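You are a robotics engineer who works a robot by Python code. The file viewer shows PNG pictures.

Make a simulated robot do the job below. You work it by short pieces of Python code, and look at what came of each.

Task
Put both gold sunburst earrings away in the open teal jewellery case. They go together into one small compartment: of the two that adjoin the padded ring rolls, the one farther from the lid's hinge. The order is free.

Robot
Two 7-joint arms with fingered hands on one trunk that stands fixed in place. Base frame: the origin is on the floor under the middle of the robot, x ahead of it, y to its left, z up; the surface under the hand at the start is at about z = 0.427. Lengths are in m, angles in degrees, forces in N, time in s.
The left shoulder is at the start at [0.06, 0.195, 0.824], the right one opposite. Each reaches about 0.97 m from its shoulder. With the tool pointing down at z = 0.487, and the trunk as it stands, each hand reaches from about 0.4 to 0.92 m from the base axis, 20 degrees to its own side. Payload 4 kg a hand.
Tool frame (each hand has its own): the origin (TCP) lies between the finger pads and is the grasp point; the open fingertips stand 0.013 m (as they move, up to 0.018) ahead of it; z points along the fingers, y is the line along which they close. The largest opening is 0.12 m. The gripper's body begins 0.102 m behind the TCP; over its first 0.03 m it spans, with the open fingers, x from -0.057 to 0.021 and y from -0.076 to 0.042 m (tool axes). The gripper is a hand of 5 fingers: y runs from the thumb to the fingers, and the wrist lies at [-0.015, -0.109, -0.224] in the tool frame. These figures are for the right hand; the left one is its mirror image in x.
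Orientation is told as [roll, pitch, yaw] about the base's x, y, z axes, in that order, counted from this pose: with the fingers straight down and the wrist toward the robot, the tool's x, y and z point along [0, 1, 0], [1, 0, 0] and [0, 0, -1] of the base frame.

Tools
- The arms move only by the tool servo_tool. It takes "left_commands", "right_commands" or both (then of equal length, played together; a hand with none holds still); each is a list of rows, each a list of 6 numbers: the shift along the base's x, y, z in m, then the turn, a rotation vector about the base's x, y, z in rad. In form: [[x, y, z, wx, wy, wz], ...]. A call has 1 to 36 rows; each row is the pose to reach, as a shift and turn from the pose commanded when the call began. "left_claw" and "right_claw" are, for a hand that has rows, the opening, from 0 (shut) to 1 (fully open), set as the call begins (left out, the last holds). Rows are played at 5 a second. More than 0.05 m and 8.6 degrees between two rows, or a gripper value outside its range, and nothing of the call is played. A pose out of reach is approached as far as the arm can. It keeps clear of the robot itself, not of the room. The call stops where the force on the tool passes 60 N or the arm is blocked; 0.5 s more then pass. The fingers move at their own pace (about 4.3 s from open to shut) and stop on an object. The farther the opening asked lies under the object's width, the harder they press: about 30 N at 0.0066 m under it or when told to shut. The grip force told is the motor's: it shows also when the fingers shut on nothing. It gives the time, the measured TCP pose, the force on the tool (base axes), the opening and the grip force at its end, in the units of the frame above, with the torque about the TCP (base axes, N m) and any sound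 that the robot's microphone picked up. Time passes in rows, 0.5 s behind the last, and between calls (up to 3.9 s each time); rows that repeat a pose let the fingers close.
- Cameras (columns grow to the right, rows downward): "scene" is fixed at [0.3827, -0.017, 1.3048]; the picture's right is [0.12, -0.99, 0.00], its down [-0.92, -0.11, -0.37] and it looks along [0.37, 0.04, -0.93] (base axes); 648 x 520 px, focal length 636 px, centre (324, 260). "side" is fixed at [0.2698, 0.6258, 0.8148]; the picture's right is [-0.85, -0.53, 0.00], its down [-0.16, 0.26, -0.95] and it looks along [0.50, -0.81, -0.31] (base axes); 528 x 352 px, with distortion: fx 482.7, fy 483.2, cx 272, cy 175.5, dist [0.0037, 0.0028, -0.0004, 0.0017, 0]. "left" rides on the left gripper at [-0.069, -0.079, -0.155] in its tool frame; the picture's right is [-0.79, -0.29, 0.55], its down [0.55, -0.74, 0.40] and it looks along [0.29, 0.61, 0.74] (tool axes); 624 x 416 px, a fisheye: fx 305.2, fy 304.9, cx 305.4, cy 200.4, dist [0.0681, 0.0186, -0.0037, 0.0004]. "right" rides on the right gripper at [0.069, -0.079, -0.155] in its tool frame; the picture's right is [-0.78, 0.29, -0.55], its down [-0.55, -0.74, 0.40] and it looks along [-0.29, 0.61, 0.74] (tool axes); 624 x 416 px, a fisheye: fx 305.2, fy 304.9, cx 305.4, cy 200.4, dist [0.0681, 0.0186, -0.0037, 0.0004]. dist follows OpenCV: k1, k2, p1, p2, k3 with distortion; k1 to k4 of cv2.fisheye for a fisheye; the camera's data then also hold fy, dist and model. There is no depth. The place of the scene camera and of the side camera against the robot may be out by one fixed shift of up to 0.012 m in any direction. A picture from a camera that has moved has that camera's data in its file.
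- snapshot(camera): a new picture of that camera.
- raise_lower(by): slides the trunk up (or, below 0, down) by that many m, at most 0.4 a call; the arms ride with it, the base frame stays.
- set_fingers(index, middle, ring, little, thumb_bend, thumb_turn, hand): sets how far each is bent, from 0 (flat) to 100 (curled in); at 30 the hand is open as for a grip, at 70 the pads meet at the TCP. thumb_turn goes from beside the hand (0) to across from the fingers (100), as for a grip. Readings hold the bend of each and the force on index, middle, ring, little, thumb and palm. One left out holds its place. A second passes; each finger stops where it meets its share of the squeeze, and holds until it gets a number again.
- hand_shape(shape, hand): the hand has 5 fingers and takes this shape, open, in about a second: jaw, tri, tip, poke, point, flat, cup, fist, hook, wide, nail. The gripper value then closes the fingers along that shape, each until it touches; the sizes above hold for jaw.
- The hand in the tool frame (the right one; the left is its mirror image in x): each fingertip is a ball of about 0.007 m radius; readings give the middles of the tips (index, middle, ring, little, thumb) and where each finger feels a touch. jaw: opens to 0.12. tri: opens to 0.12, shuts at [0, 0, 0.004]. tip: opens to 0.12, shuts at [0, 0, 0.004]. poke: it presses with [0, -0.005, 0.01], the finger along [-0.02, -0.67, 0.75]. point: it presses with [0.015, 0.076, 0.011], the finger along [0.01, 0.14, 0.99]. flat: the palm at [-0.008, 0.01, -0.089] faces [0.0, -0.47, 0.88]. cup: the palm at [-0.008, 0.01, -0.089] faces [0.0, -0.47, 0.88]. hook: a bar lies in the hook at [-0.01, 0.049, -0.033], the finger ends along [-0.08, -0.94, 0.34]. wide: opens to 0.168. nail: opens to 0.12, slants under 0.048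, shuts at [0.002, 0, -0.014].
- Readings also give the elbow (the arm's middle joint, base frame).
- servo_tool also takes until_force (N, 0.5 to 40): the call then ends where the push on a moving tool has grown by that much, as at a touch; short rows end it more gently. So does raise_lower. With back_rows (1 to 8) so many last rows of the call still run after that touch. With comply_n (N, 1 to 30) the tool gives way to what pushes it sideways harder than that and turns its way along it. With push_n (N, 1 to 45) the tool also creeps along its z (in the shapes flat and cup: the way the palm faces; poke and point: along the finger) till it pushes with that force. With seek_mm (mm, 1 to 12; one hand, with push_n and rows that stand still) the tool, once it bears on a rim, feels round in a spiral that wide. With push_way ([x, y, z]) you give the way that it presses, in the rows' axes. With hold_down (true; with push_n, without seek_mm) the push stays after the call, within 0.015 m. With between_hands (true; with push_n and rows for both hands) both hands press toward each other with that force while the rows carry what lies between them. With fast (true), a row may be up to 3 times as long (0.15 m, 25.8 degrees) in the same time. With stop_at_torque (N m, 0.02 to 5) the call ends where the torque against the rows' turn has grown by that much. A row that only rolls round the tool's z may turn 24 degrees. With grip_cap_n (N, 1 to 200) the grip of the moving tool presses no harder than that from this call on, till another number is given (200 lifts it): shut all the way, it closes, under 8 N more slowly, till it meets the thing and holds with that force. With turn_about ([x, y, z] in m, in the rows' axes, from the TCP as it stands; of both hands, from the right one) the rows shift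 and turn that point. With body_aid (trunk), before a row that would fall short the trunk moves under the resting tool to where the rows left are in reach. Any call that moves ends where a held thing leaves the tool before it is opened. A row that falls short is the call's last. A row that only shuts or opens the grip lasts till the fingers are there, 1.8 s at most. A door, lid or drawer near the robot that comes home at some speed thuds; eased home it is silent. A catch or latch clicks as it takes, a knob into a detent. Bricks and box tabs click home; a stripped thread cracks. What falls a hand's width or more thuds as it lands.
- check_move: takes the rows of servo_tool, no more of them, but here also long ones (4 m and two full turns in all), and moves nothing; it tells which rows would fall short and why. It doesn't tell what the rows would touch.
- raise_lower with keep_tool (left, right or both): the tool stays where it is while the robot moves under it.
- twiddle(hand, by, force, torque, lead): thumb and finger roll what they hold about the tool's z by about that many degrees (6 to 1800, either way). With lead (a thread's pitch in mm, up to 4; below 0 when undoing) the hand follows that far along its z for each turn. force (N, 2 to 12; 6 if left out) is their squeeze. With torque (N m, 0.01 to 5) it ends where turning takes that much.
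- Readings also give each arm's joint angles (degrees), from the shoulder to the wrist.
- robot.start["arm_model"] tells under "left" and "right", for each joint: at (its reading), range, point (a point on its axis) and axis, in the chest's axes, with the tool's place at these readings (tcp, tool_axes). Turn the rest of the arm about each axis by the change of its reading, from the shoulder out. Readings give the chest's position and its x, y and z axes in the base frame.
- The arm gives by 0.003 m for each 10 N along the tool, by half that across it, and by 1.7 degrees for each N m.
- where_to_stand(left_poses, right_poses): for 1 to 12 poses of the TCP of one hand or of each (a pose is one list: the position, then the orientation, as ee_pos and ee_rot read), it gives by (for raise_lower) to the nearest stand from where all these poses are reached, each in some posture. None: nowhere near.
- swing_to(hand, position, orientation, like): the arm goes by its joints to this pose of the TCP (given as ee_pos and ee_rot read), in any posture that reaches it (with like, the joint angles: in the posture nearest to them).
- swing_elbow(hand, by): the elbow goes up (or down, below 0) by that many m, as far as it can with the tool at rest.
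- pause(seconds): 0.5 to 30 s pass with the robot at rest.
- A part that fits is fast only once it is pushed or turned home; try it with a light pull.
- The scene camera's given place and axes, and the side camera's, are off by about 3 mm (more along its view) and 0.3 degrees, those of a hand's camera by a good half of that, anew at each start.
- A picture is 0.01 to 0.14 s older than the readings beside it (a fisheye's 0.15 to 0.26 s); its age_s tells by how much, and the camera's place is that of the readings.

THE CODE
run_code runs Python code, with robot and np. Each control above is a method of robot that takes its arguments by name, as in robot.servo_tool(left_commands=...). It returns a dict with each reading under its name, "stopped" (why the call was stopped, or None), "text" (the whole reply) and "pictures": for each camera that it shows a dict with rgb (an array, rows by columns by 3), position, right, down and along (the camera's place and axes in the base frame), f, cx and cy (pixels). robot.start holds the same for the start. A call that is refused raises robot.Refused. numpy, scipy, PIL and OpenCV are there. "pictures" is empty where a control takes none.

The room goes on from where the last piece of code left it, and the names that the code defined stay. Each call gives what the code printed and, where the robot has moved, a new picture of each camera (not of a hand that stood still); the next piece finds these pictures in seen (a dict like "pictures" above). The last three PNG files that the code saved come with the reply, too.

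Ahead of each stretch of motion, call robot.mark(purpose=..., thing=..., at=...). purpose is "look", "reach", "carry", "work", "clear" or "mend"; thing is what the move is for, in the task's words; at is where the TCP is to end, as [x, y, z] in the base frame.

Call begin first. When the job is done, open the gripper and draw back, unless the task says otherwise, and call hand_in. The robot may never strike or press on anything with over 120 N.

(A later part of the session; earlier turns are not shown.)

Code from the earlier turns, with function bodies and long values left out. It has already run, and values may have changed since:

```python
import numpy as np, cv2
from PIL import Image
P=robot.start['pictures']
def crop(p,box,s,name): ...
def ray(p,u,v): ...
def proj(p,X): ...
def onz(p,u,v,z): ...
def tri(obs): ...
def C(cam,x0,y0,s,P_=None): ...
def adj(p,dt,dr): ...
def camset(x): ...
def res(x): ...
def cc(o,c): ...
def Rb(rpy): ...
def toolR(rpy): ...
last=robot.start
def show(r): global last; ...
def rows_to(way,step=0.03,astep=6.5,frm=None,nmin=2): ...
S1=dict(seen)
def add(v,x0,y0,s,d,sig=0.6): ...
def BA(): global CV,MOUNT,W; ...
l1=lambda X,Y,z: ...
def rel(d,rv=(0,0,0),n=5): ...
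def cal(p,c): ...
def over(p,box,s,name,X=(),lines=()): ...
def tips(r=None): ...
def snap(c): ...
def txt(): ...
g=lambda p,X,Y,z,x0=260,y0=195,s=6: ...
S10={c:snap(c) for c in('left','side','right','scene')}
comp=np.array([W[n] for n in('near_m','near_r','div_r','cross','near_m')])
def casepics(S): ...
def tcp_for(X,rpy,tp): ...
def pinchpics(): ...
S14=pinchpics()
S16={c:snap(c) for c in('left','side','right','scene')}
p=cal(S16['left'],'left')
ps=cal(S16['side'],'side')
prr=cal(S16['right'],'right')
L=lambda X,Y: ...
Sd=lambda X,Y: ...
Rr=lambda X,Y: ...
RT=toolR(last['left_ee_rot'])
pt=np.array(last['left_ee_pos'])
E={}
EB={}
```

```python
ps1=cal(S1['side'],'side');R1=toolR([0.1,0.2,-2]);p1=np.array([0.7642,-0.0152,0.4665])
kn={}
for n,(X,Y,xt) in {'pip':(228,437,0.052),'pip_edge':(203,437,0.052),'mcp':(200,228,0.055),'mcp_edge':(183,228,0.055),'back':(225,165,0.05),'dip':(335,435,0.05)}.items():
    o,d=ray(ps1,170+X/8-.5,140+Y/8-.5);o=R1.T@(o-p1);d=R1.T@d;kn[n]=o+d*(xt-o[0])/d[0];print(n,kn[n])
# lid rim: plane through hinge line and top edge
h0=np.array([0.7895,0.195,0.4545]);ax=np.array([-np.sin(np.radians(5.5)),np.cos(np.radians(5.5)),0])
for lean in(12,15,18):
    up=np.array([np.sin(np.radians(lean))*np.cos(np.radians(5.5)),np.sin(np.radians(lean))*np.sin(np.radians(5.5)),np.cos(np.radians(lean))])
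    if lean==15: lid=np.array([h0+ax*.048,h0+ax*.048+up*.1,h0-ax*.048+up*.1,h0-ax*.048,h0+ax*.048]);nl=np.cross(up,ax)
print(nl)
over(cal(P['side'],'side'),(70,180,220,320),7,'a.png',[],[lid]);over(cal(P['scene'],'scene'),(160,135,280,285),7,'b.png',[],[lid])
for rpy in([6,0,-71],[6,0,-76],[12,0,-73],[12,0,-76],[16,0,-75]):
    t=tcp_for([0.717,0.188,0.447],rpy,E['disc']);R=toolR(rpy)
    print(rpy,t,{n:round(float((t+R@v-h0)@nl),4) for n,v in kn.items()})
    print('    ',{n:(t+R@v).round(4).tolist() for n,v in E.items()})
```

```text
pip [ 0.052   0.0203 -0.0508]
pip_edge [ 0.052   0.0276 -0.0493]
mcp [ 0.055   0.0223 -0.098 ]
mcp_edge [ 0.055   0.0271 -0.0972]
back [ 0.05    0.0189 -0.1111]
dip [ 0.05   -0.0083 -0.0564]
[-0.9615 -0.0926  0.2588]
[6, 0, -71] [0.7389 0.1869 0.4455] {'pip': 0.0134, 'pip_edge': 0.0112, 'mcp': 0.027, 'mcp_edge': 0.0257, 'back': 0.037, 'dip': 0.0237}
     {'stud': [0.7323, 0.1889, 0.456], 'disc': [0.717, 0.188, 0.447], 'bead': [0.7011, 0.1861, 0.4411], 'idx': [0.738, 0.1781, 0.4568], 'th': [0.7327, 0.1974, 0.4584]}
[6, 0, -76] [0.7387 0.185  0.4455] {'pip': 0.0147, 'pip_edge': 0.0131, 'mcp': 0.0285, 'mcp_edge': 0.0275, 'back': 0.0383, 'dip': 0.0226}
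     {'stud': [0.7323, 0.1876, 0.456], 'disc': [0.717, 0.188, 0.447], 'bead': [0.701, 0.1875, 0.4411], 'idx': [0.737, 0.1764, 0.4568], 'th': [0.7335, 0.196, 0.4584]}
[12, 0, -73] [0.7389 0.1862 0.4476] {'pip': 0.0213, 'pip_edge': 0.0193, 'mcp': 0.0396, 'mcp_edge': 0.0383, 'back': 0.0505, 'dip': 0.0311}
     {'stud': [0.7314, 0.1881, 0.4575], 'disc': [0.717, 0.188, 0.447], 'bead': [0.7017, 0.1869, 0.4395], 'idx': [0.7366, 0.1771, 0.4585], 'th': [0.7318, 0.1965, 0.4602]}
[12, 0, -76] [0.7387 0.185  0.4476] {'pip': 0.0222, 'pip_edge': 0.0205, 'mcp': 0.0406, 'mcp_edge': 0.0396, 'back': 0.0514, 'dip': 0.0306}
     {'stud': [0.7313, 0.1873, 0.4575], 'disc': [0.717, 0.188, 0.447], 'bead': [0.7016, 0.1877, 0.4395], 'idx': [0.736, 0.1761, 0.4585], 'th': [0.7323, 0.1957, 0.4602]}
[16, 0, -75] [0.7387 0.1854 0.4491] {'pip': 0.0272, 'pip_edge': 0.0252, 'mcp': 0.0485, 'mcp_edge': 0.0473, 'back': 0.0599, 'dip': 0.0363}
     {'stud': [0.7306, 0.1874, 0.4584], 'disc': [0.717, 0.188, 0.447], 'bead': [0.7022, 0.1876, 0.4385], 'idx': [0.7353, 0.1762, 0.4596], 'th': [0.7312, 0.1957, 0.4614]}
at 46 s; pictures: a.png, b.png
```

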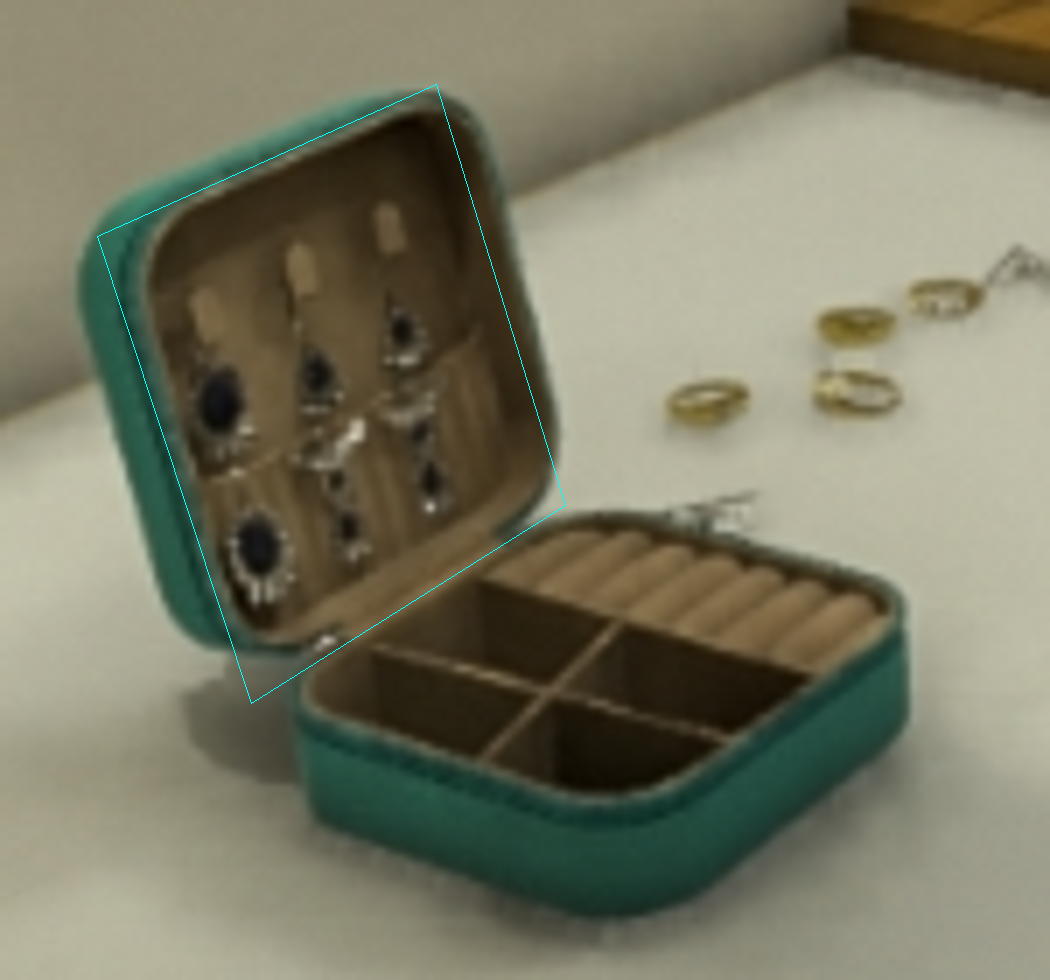

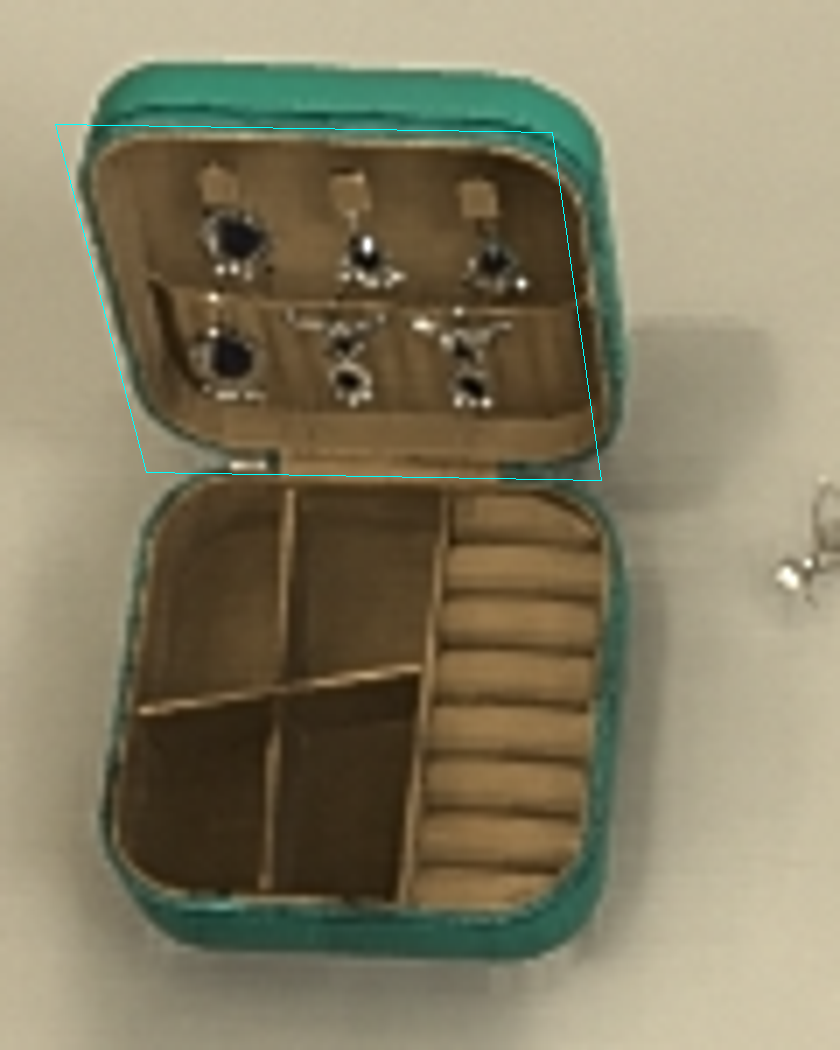

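```python
rpy=[9,0,-73]
g_=tcp_for([0.7175,0.188,0.479],rpy,E['disc'])
robot.mark(purpose='carry',thing='second gold sunburst earring',at=g_.tolist())
way=[[0.748,-0.015,0.486,6.5,0,-78],[0.733,0.11,0.493,8.5,0,-74.5],[*g_,*rpy]]
show(robot.servo_tool(left_commands=rows_to(way,step=0.021)));txt()
def placepics():
    S={c:snap(c) for c in('left','side','scene')}
    RT=toolR(last['left_ee_rot']);pt=np.array(last['left_ee_pos']);X=[pt+RT@v for v in E.values()]
    over(cal(S['left'],'left'),(260,190,440,370),6,'a.png',X,[comp])
    over(cal(S['side'],'side'),(90,190,220,320),8,'b.png',X,[comp])
    over(cal(S['scene'],'scene'),(165,205,245,280),13,'c.png',X,[comp])
    print(np.array(X))
    return S
S17=placepics()
```

```text
stopped: None t 49.1
  ee_pos [0.7409, 0.187, 0.4771]
  ee_rot [9.1, -0.2, -72.9]
  contact_force [0.1, 0.5, 0.3]
  grip_width 0.0047
  gripper_force 4.2
  bend [74.0, 98.0, 100.0, 100.0, 53.0, 100.0]
  finger forces [6.8, 0.0, 0.0, 0.1, 3.4, 0.0]
  fingertips [[-0.0033, 0.0079, -0.0138], [0.0075, -0.0055, -0.0657], [0.0244, -0.0072, -0.0751], [0.0388, -0.0095, -0.081], [-0.0024, -0.0138, -0.014]]
  joint angles [20.3, 54.2, 33.0, 70.6, -16.6, 43.4, -72.4]
  elbow [0.3512, 0.3388, 0.8352]
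  tips base [0.738  0.1779 0.4902] [0.7324 0.1989 0.4905] mid [0.7352 0.1884 0.4904]
left_touch: [[-0.0044, 0.0037, -0.0071], -, -, -, [-0.0035, -0.0071, -0.011]]
[[0.7339 0.1891 0.4873]
 [0.719  0.1888 0.4775]
 [0.7034 0.1875 0.4707]
 [0.7391 0.1781 0.4882]
 [0.7345 0.1975 0.4898]]
at 49 s; pictures: scene, left, side, a.png, b.png, c.png
```

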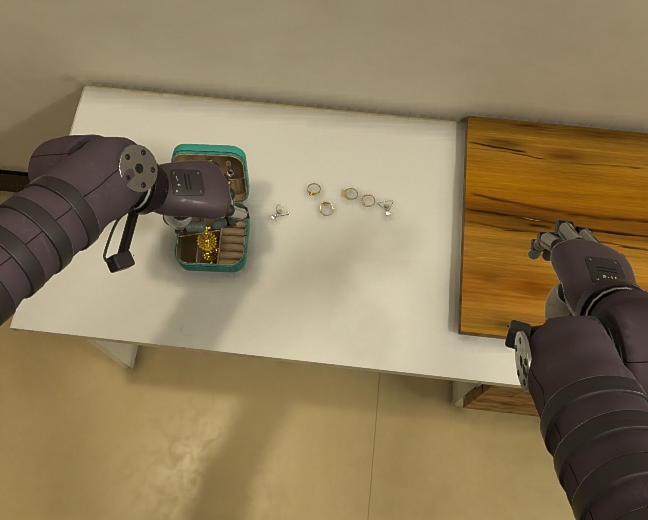

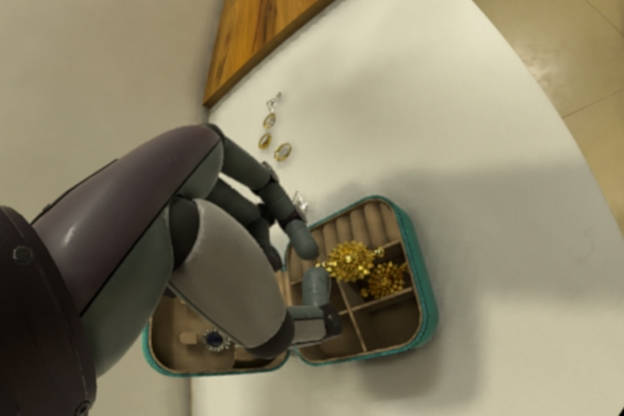

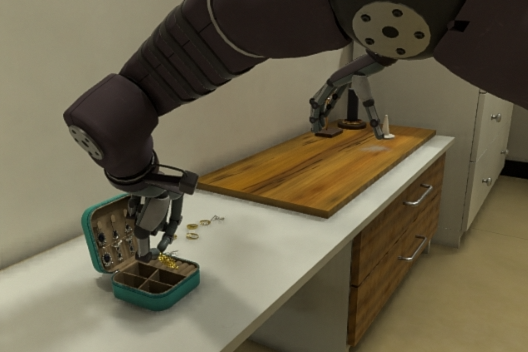

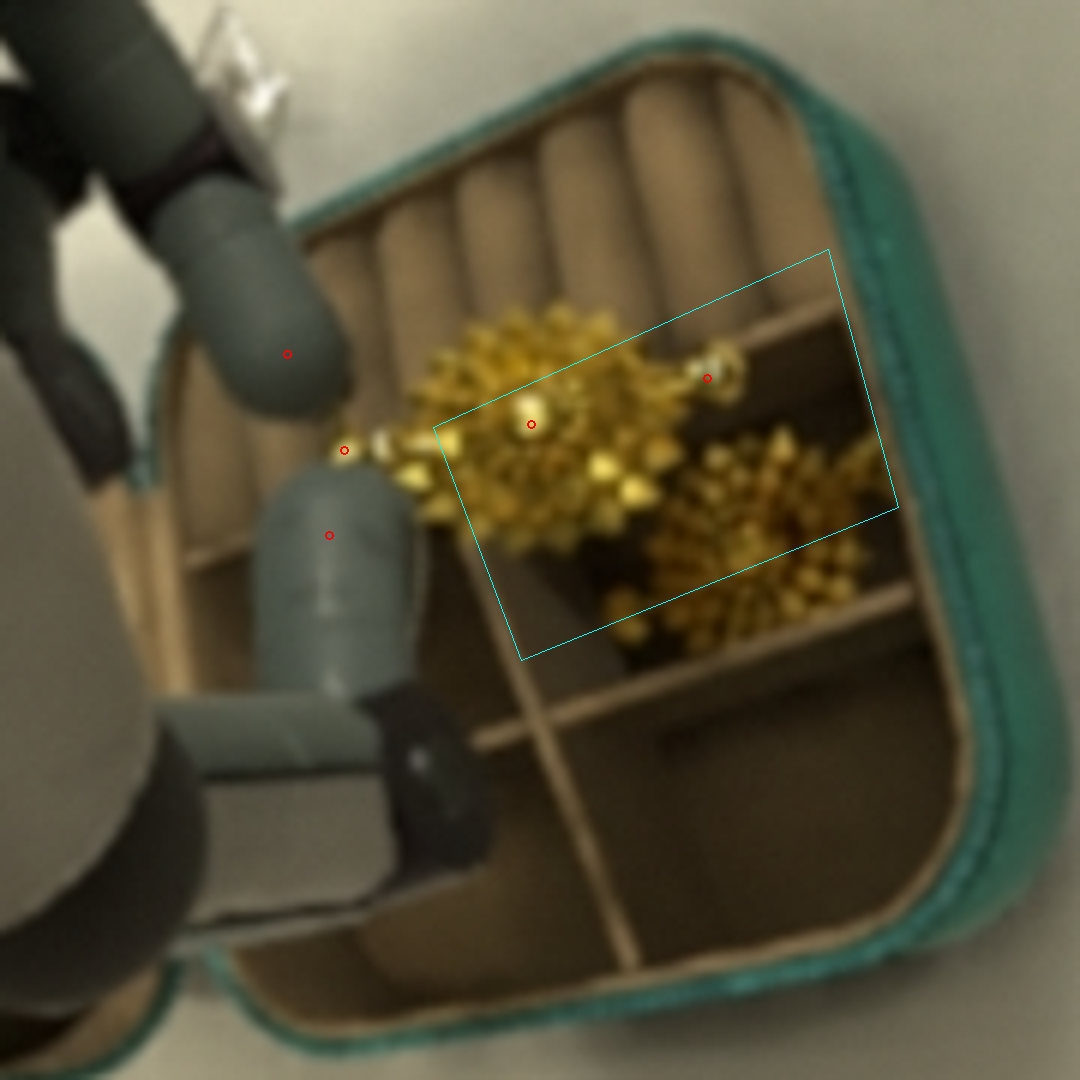

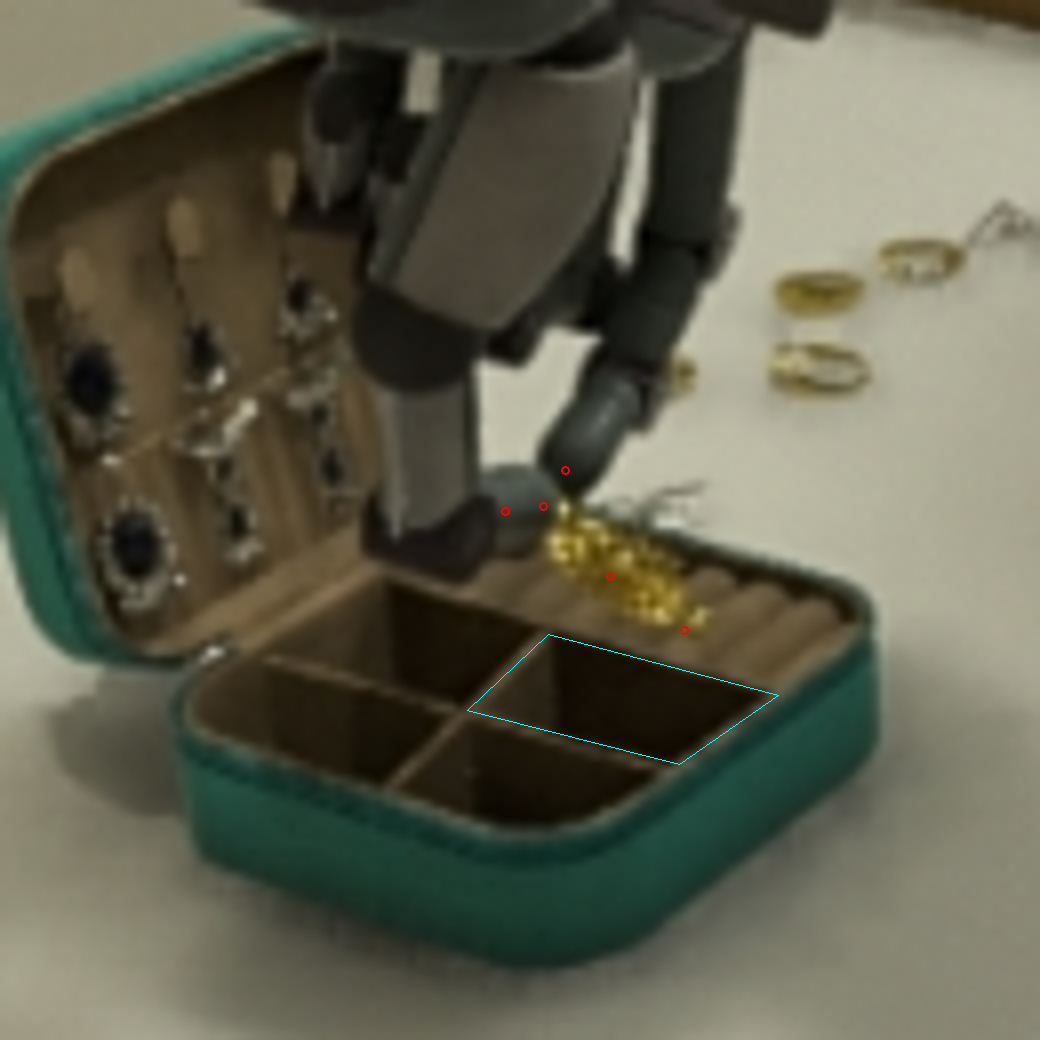

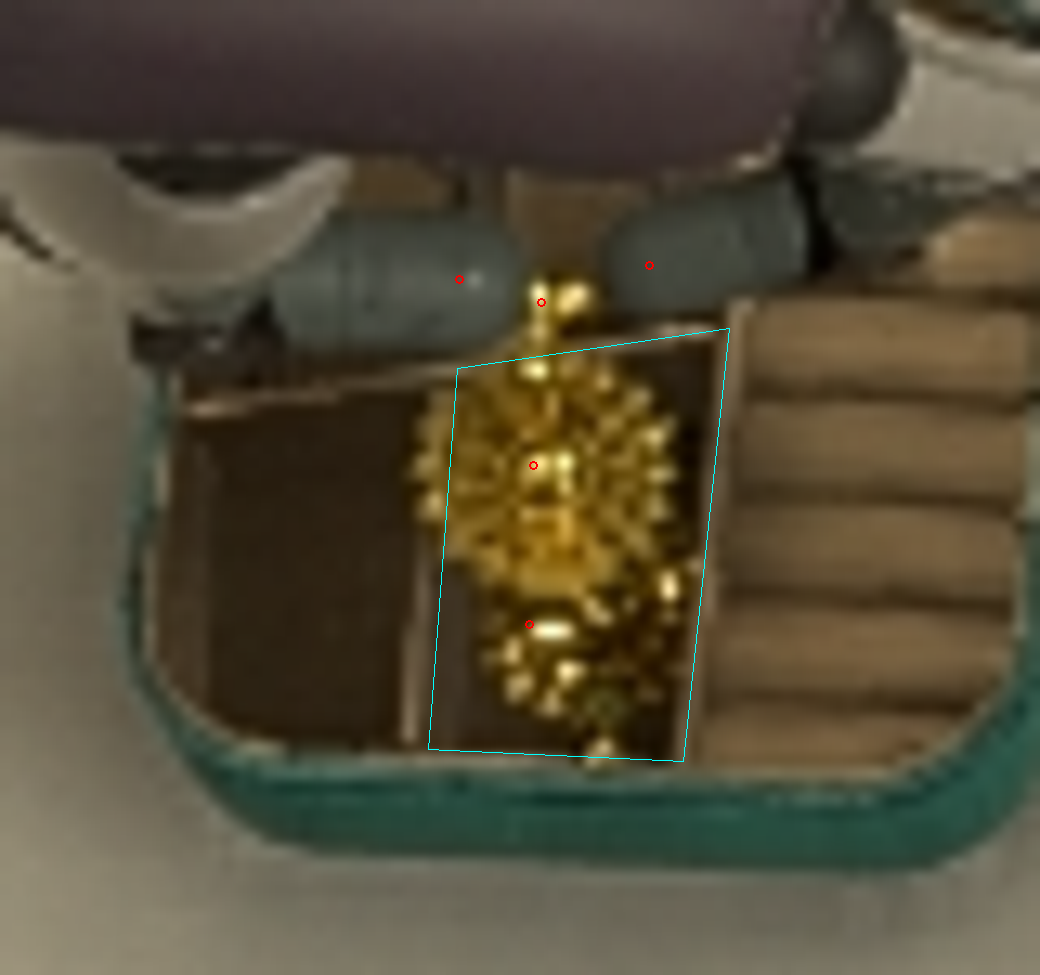

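```python
S17=placepics()
ims=[Image.fromarray(s['rgb']).crop((170,195,255,280)).resize((595,595),Image.BICUBIC) for s in(P['scene'],S10['scene'],S14['scene'],S17['scene'])]
im=Image.new('RGB',(1190,1190))
for i,m in enumerate(ims): im.paste(m,(595*(i%2),595*(i//2)))
im.save('b.png')
```

```text
[[0.7339 0.1891 0.4873]
 [0.719  0.1888 0.4775]
 [0.7034 0.1875 0.4707]
 [0.7391 0.1781 0.4882]
 [0.7345 0.1975 0.4898]]
at 49 s; pictures: a.png, c.png, b.png
```

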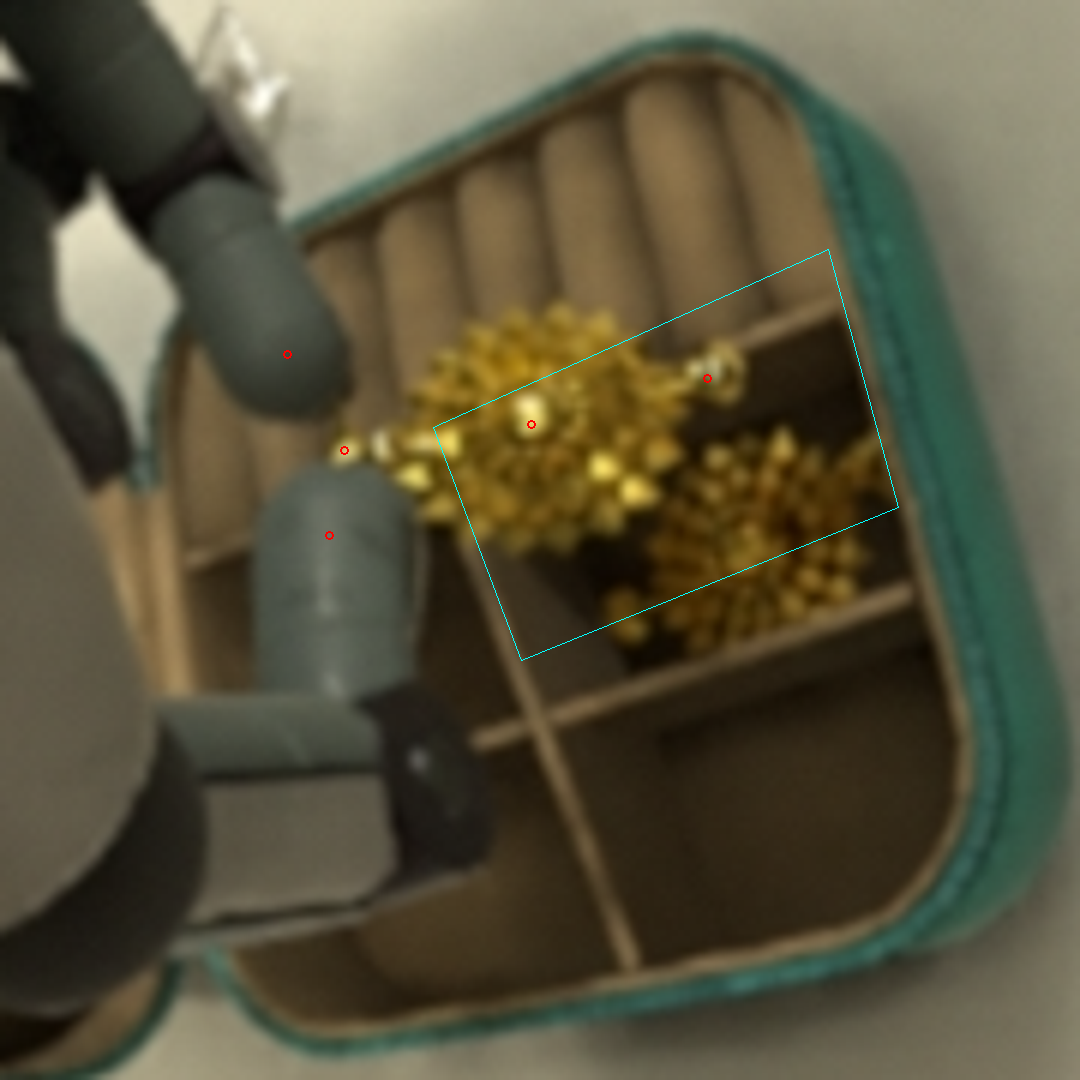

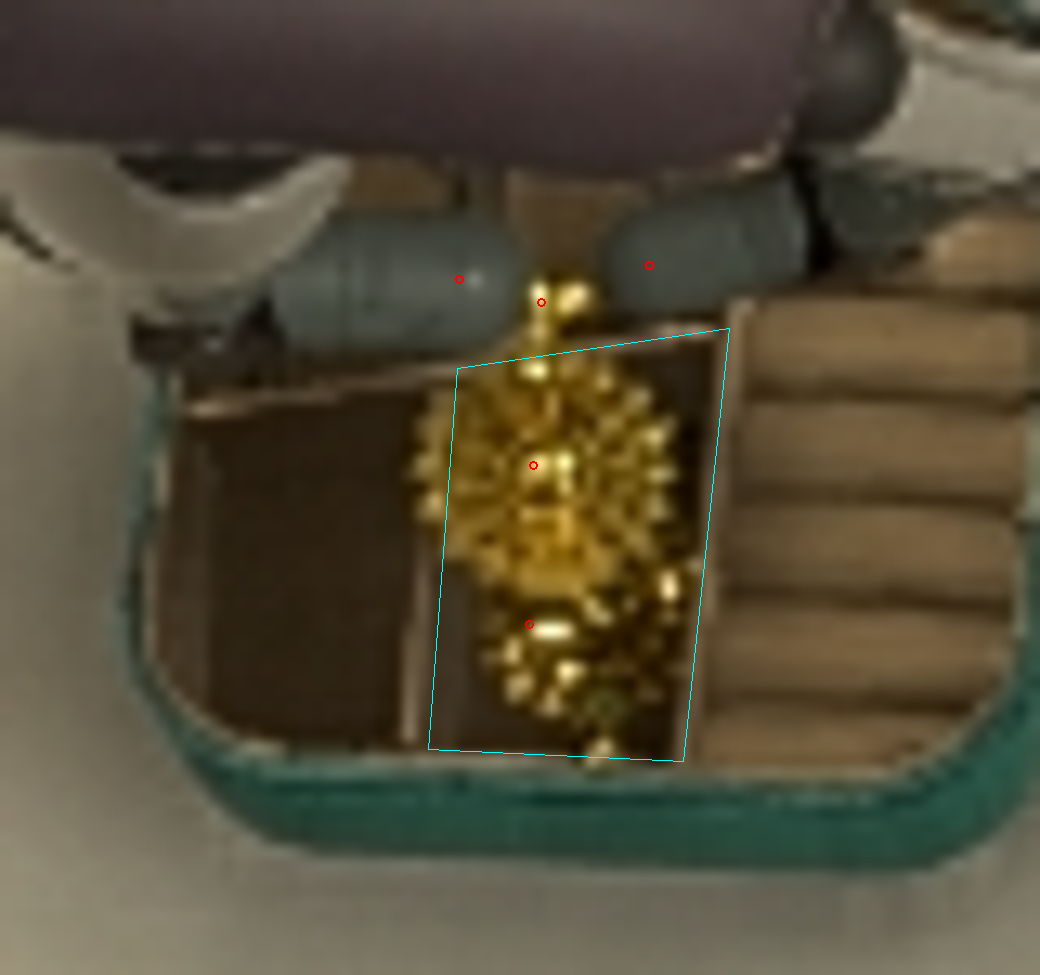

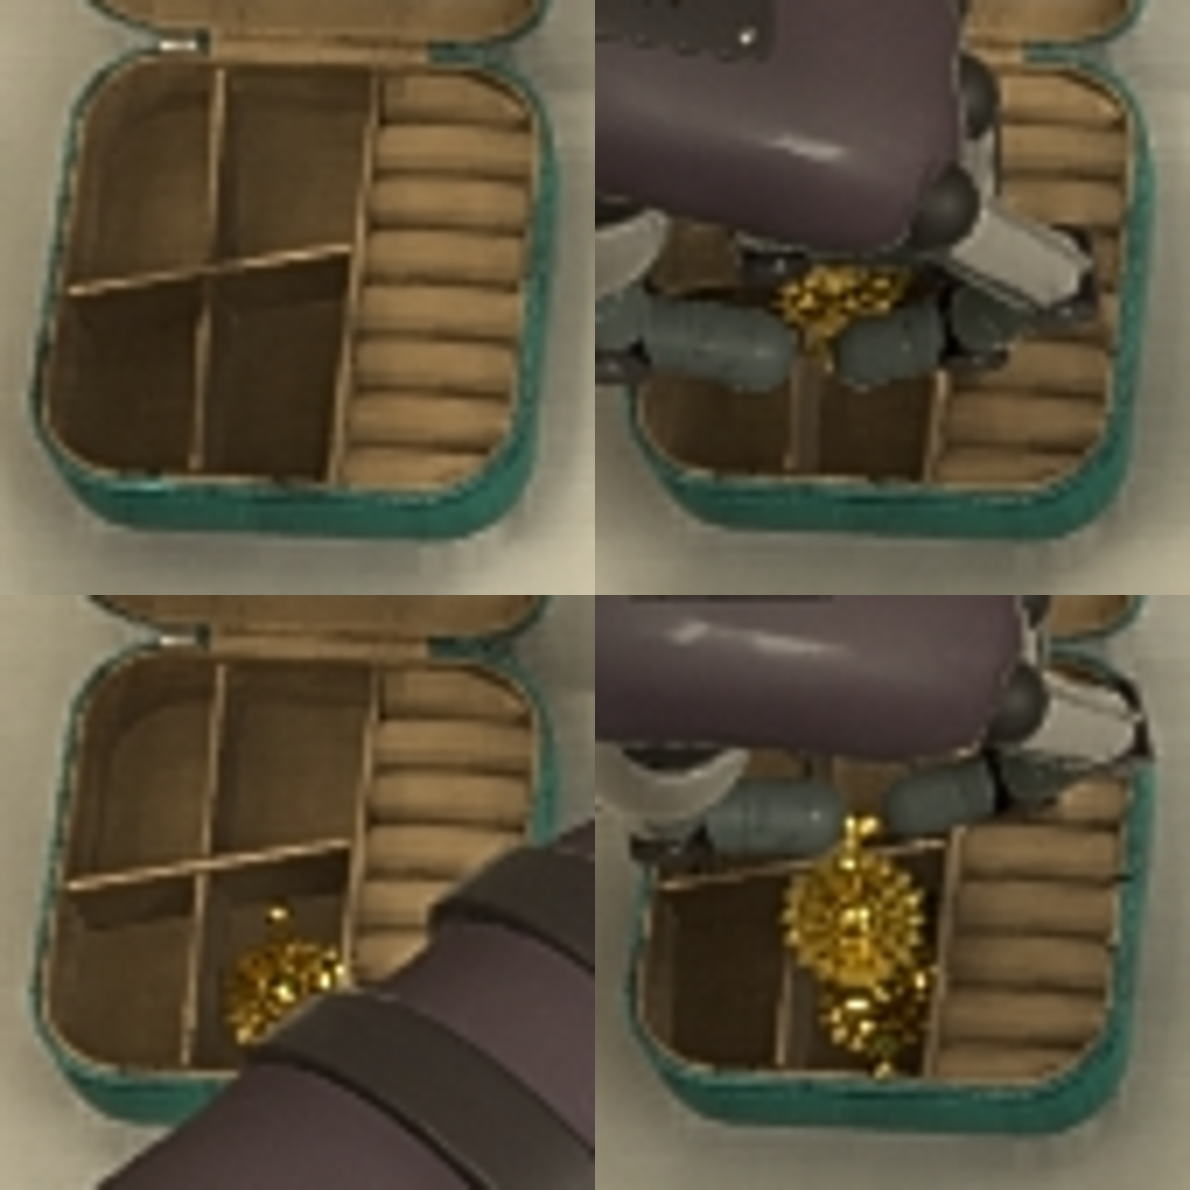

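```python
robot.mark(purpose='carry',thing='second gold sunburst earring',at=[0.740,0.187,0.4515])
show(robot.servo_tool(left_commands=[[-0.0003,0.0002,-0.007,0,0,0],[-0.0006,0.0003,-0.015,0,0,0],[-0.0006,0.0003,-0.022,0,0,0],[-0.0006,0.0003,-0.026,0,0,0]],until_force=2));txt()
S18=placepics()
```

```text
stopped: None t 50.7
  ee_pos [0.7394, 0.1875, 0.4493]
  ee_rot [9.1, -0.2, -72.9]
  contact_force [-0.8, 0.1, -0.5]
  grip_width 0.0047
  gripper_force 3.6
  bend [74.0, 98.0, 100.0, 100.0, 53.0, 100.0]
  finger forces [6.9, 0.0, 0.0, 0.0, 3.3, 0.0]
  fingertips [[-0.0033, 0.0079, -0.0138], [0.0075, -0.0055, -0.0657], [0.0244, -0.0072, -0.0751], [0.0388, -0.0095, -0.081], [-0.0024, -0.0138, -0.014]]
  joint angles [20.9, 56.2, 32.5, 71.1, -17.0, 41.1, -73.5]
  elbow [0.3555, 0.3397, 0.8205]
  tips base [0.7365 0.1784 0.4624] [0.7309 0.1994 0.4627] mid [0.7337 0.1889 0.4626]
left_touch: [[-0.0041, 0.0042, -0.0065], -, -, -, [-0.003, -0.007, -0.011]]
[[0.7324 0.1896 0.4595]
 [0.7175 0.1893 0.4497]
 [0.7019 0.188  0.4429]
 [0.7376 0.1786 0.4604]
 [0.733  0.198  0.462 ]]
at 51 s; pictures: scene, left, side, a.png, b.png, c.png
```

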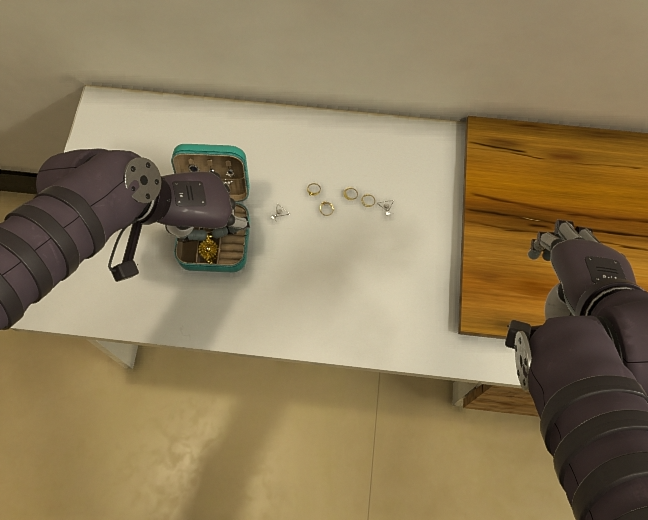

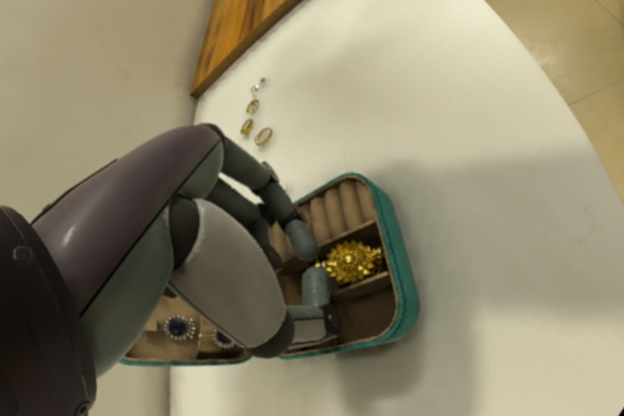

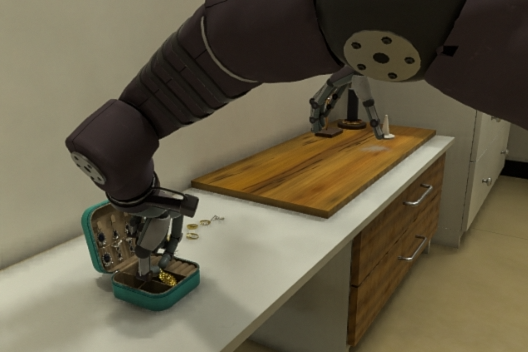

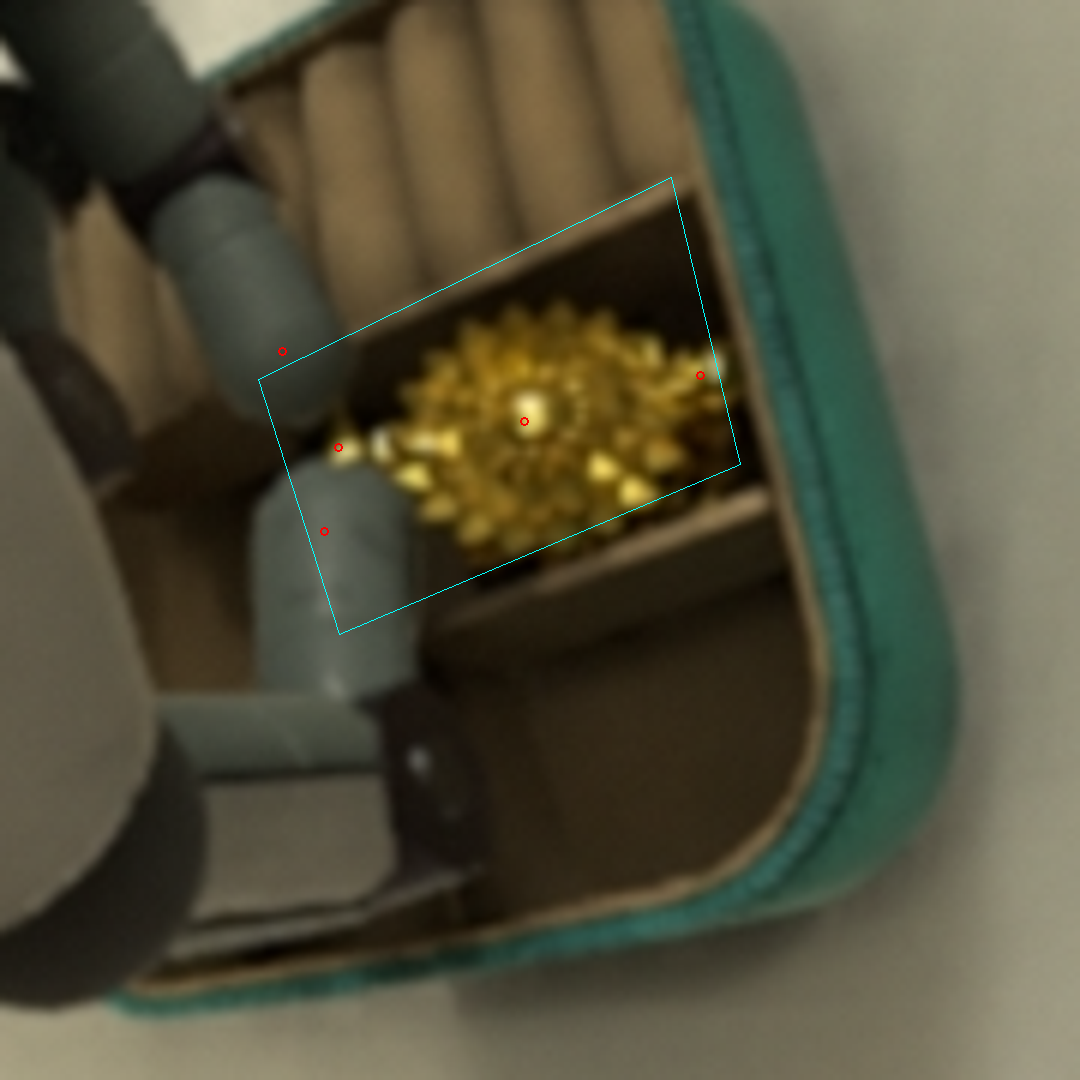

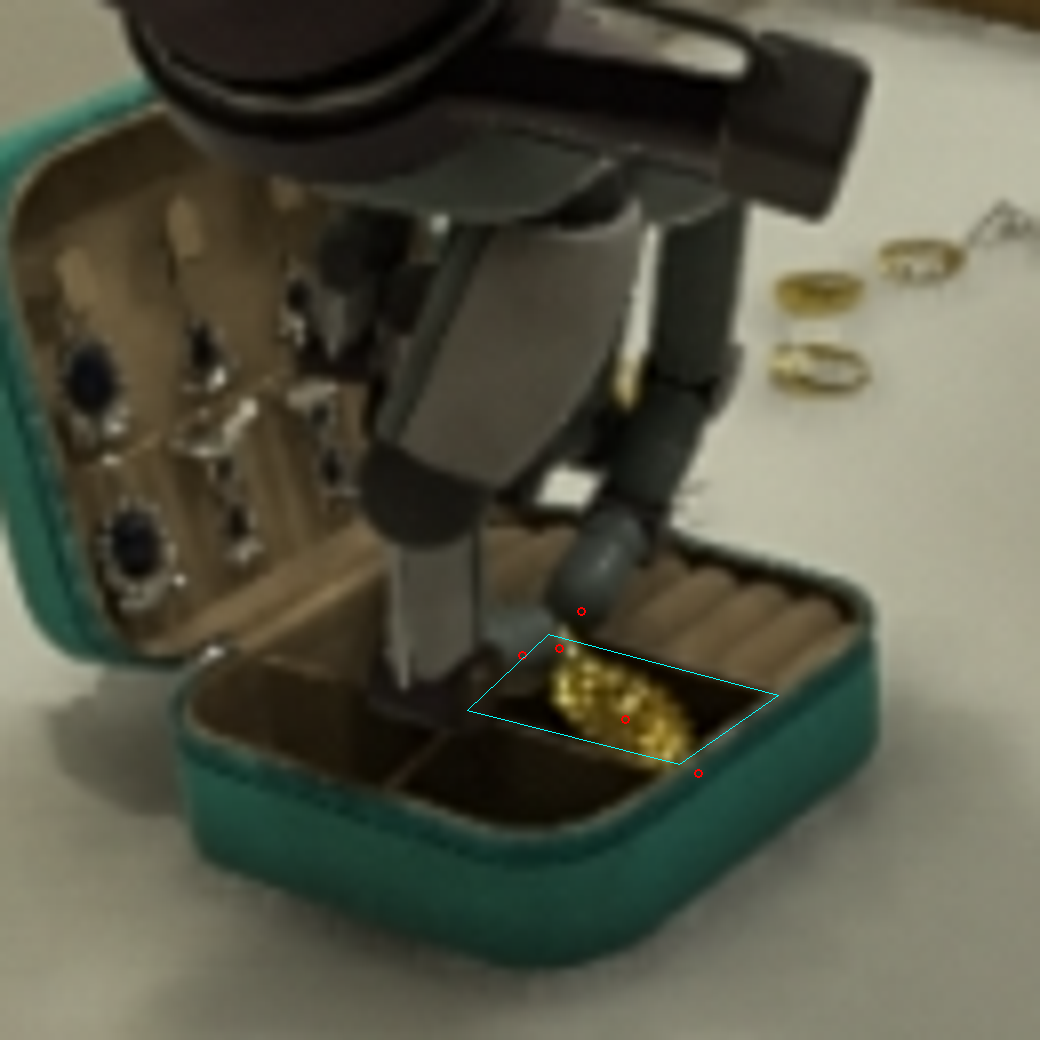

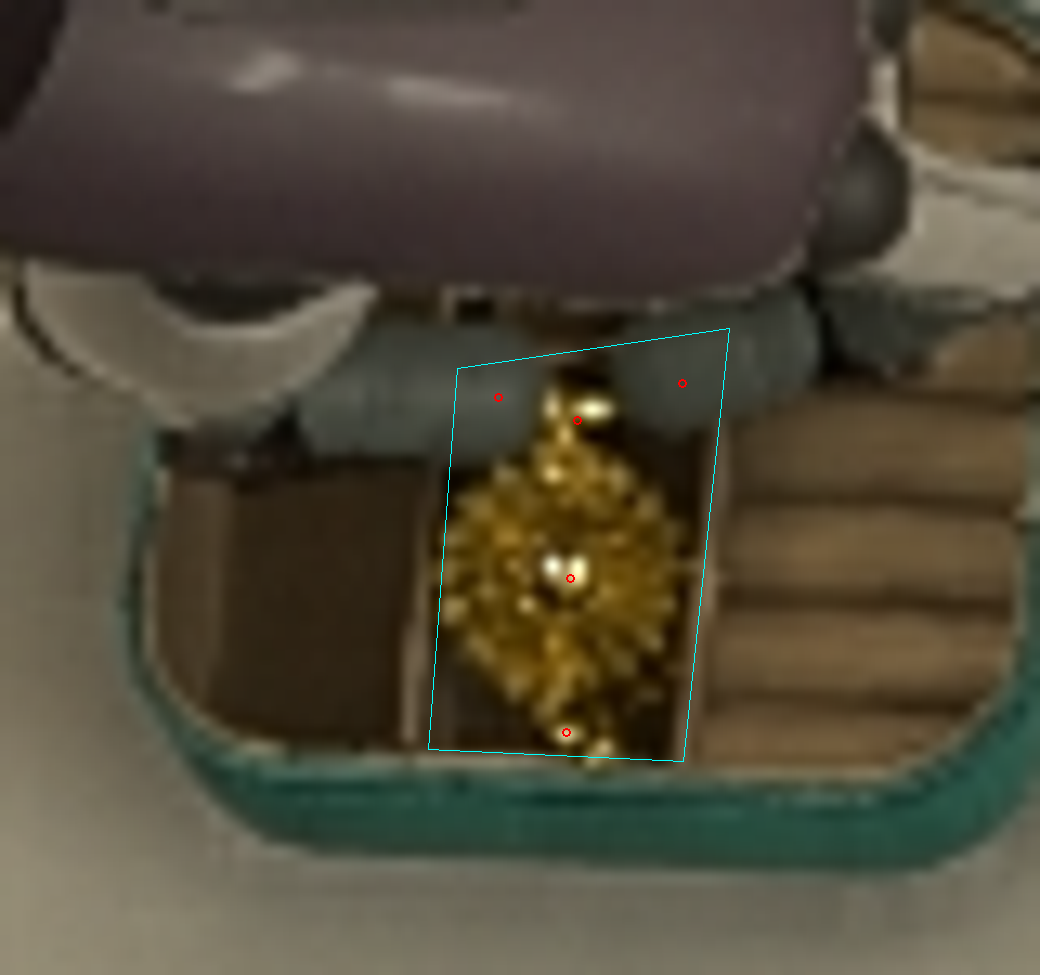

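```python
robot.mark(purpose='clear',thing='second gold sunburst earring',at=[0.7394,0.1875,0.450])
show(robot.servo_tool(left_commands=[[0]*6],left_claw=0.18));txt()
S19={c:snap(c) for c in('left','side','scene')}
crop(S19['left'],(260,190,440,370),6,'a.png');crop(S19['side'],(90,190,220,320),8,'b.png');crop(S19['scene'],(165,205,245,280),13,'c.png')
```

```text
stopped: None t 52.1
  ee_pos [0.7394, 0.1876, 0.4493]
  ee_rot [9.1, -0.2, -72.9]
  contact_force [-0.2, -1.0, 0.1]
  grip_width 0.0216
  gripper_force 0.0
  bend [71.0, 93.0, 95.0, 96.0, 51.0, 100.0]
  finger forces [0.0, 0.1, 0.0, 0.0, 0.1, 0.0]
  fingertips [[-0.0008, 0.0182, -0.0128], [0.0096, -0.0084, -0.0564], [0.0239, -0.0096, -0.0663], [0.0369, -0.01, -0.074], [-0.0015, -0.0188, -0.0139]]
  joint angles [20.9, 56.1, 32.5, 71.1, -17.0, 41.1, -73.5]
  elbow [0.3555, 0.3397, 0.8205]
  tips base [0.742  0.1694 0.4619] [0.7303 0.2045 0.4627] mid [0.7362 0.187  0.4623]
left_mean force: [-0.14, 0.06, -0.01]
at 52 s; pictures: scene, left, side, a.png, b.png, c.png
```

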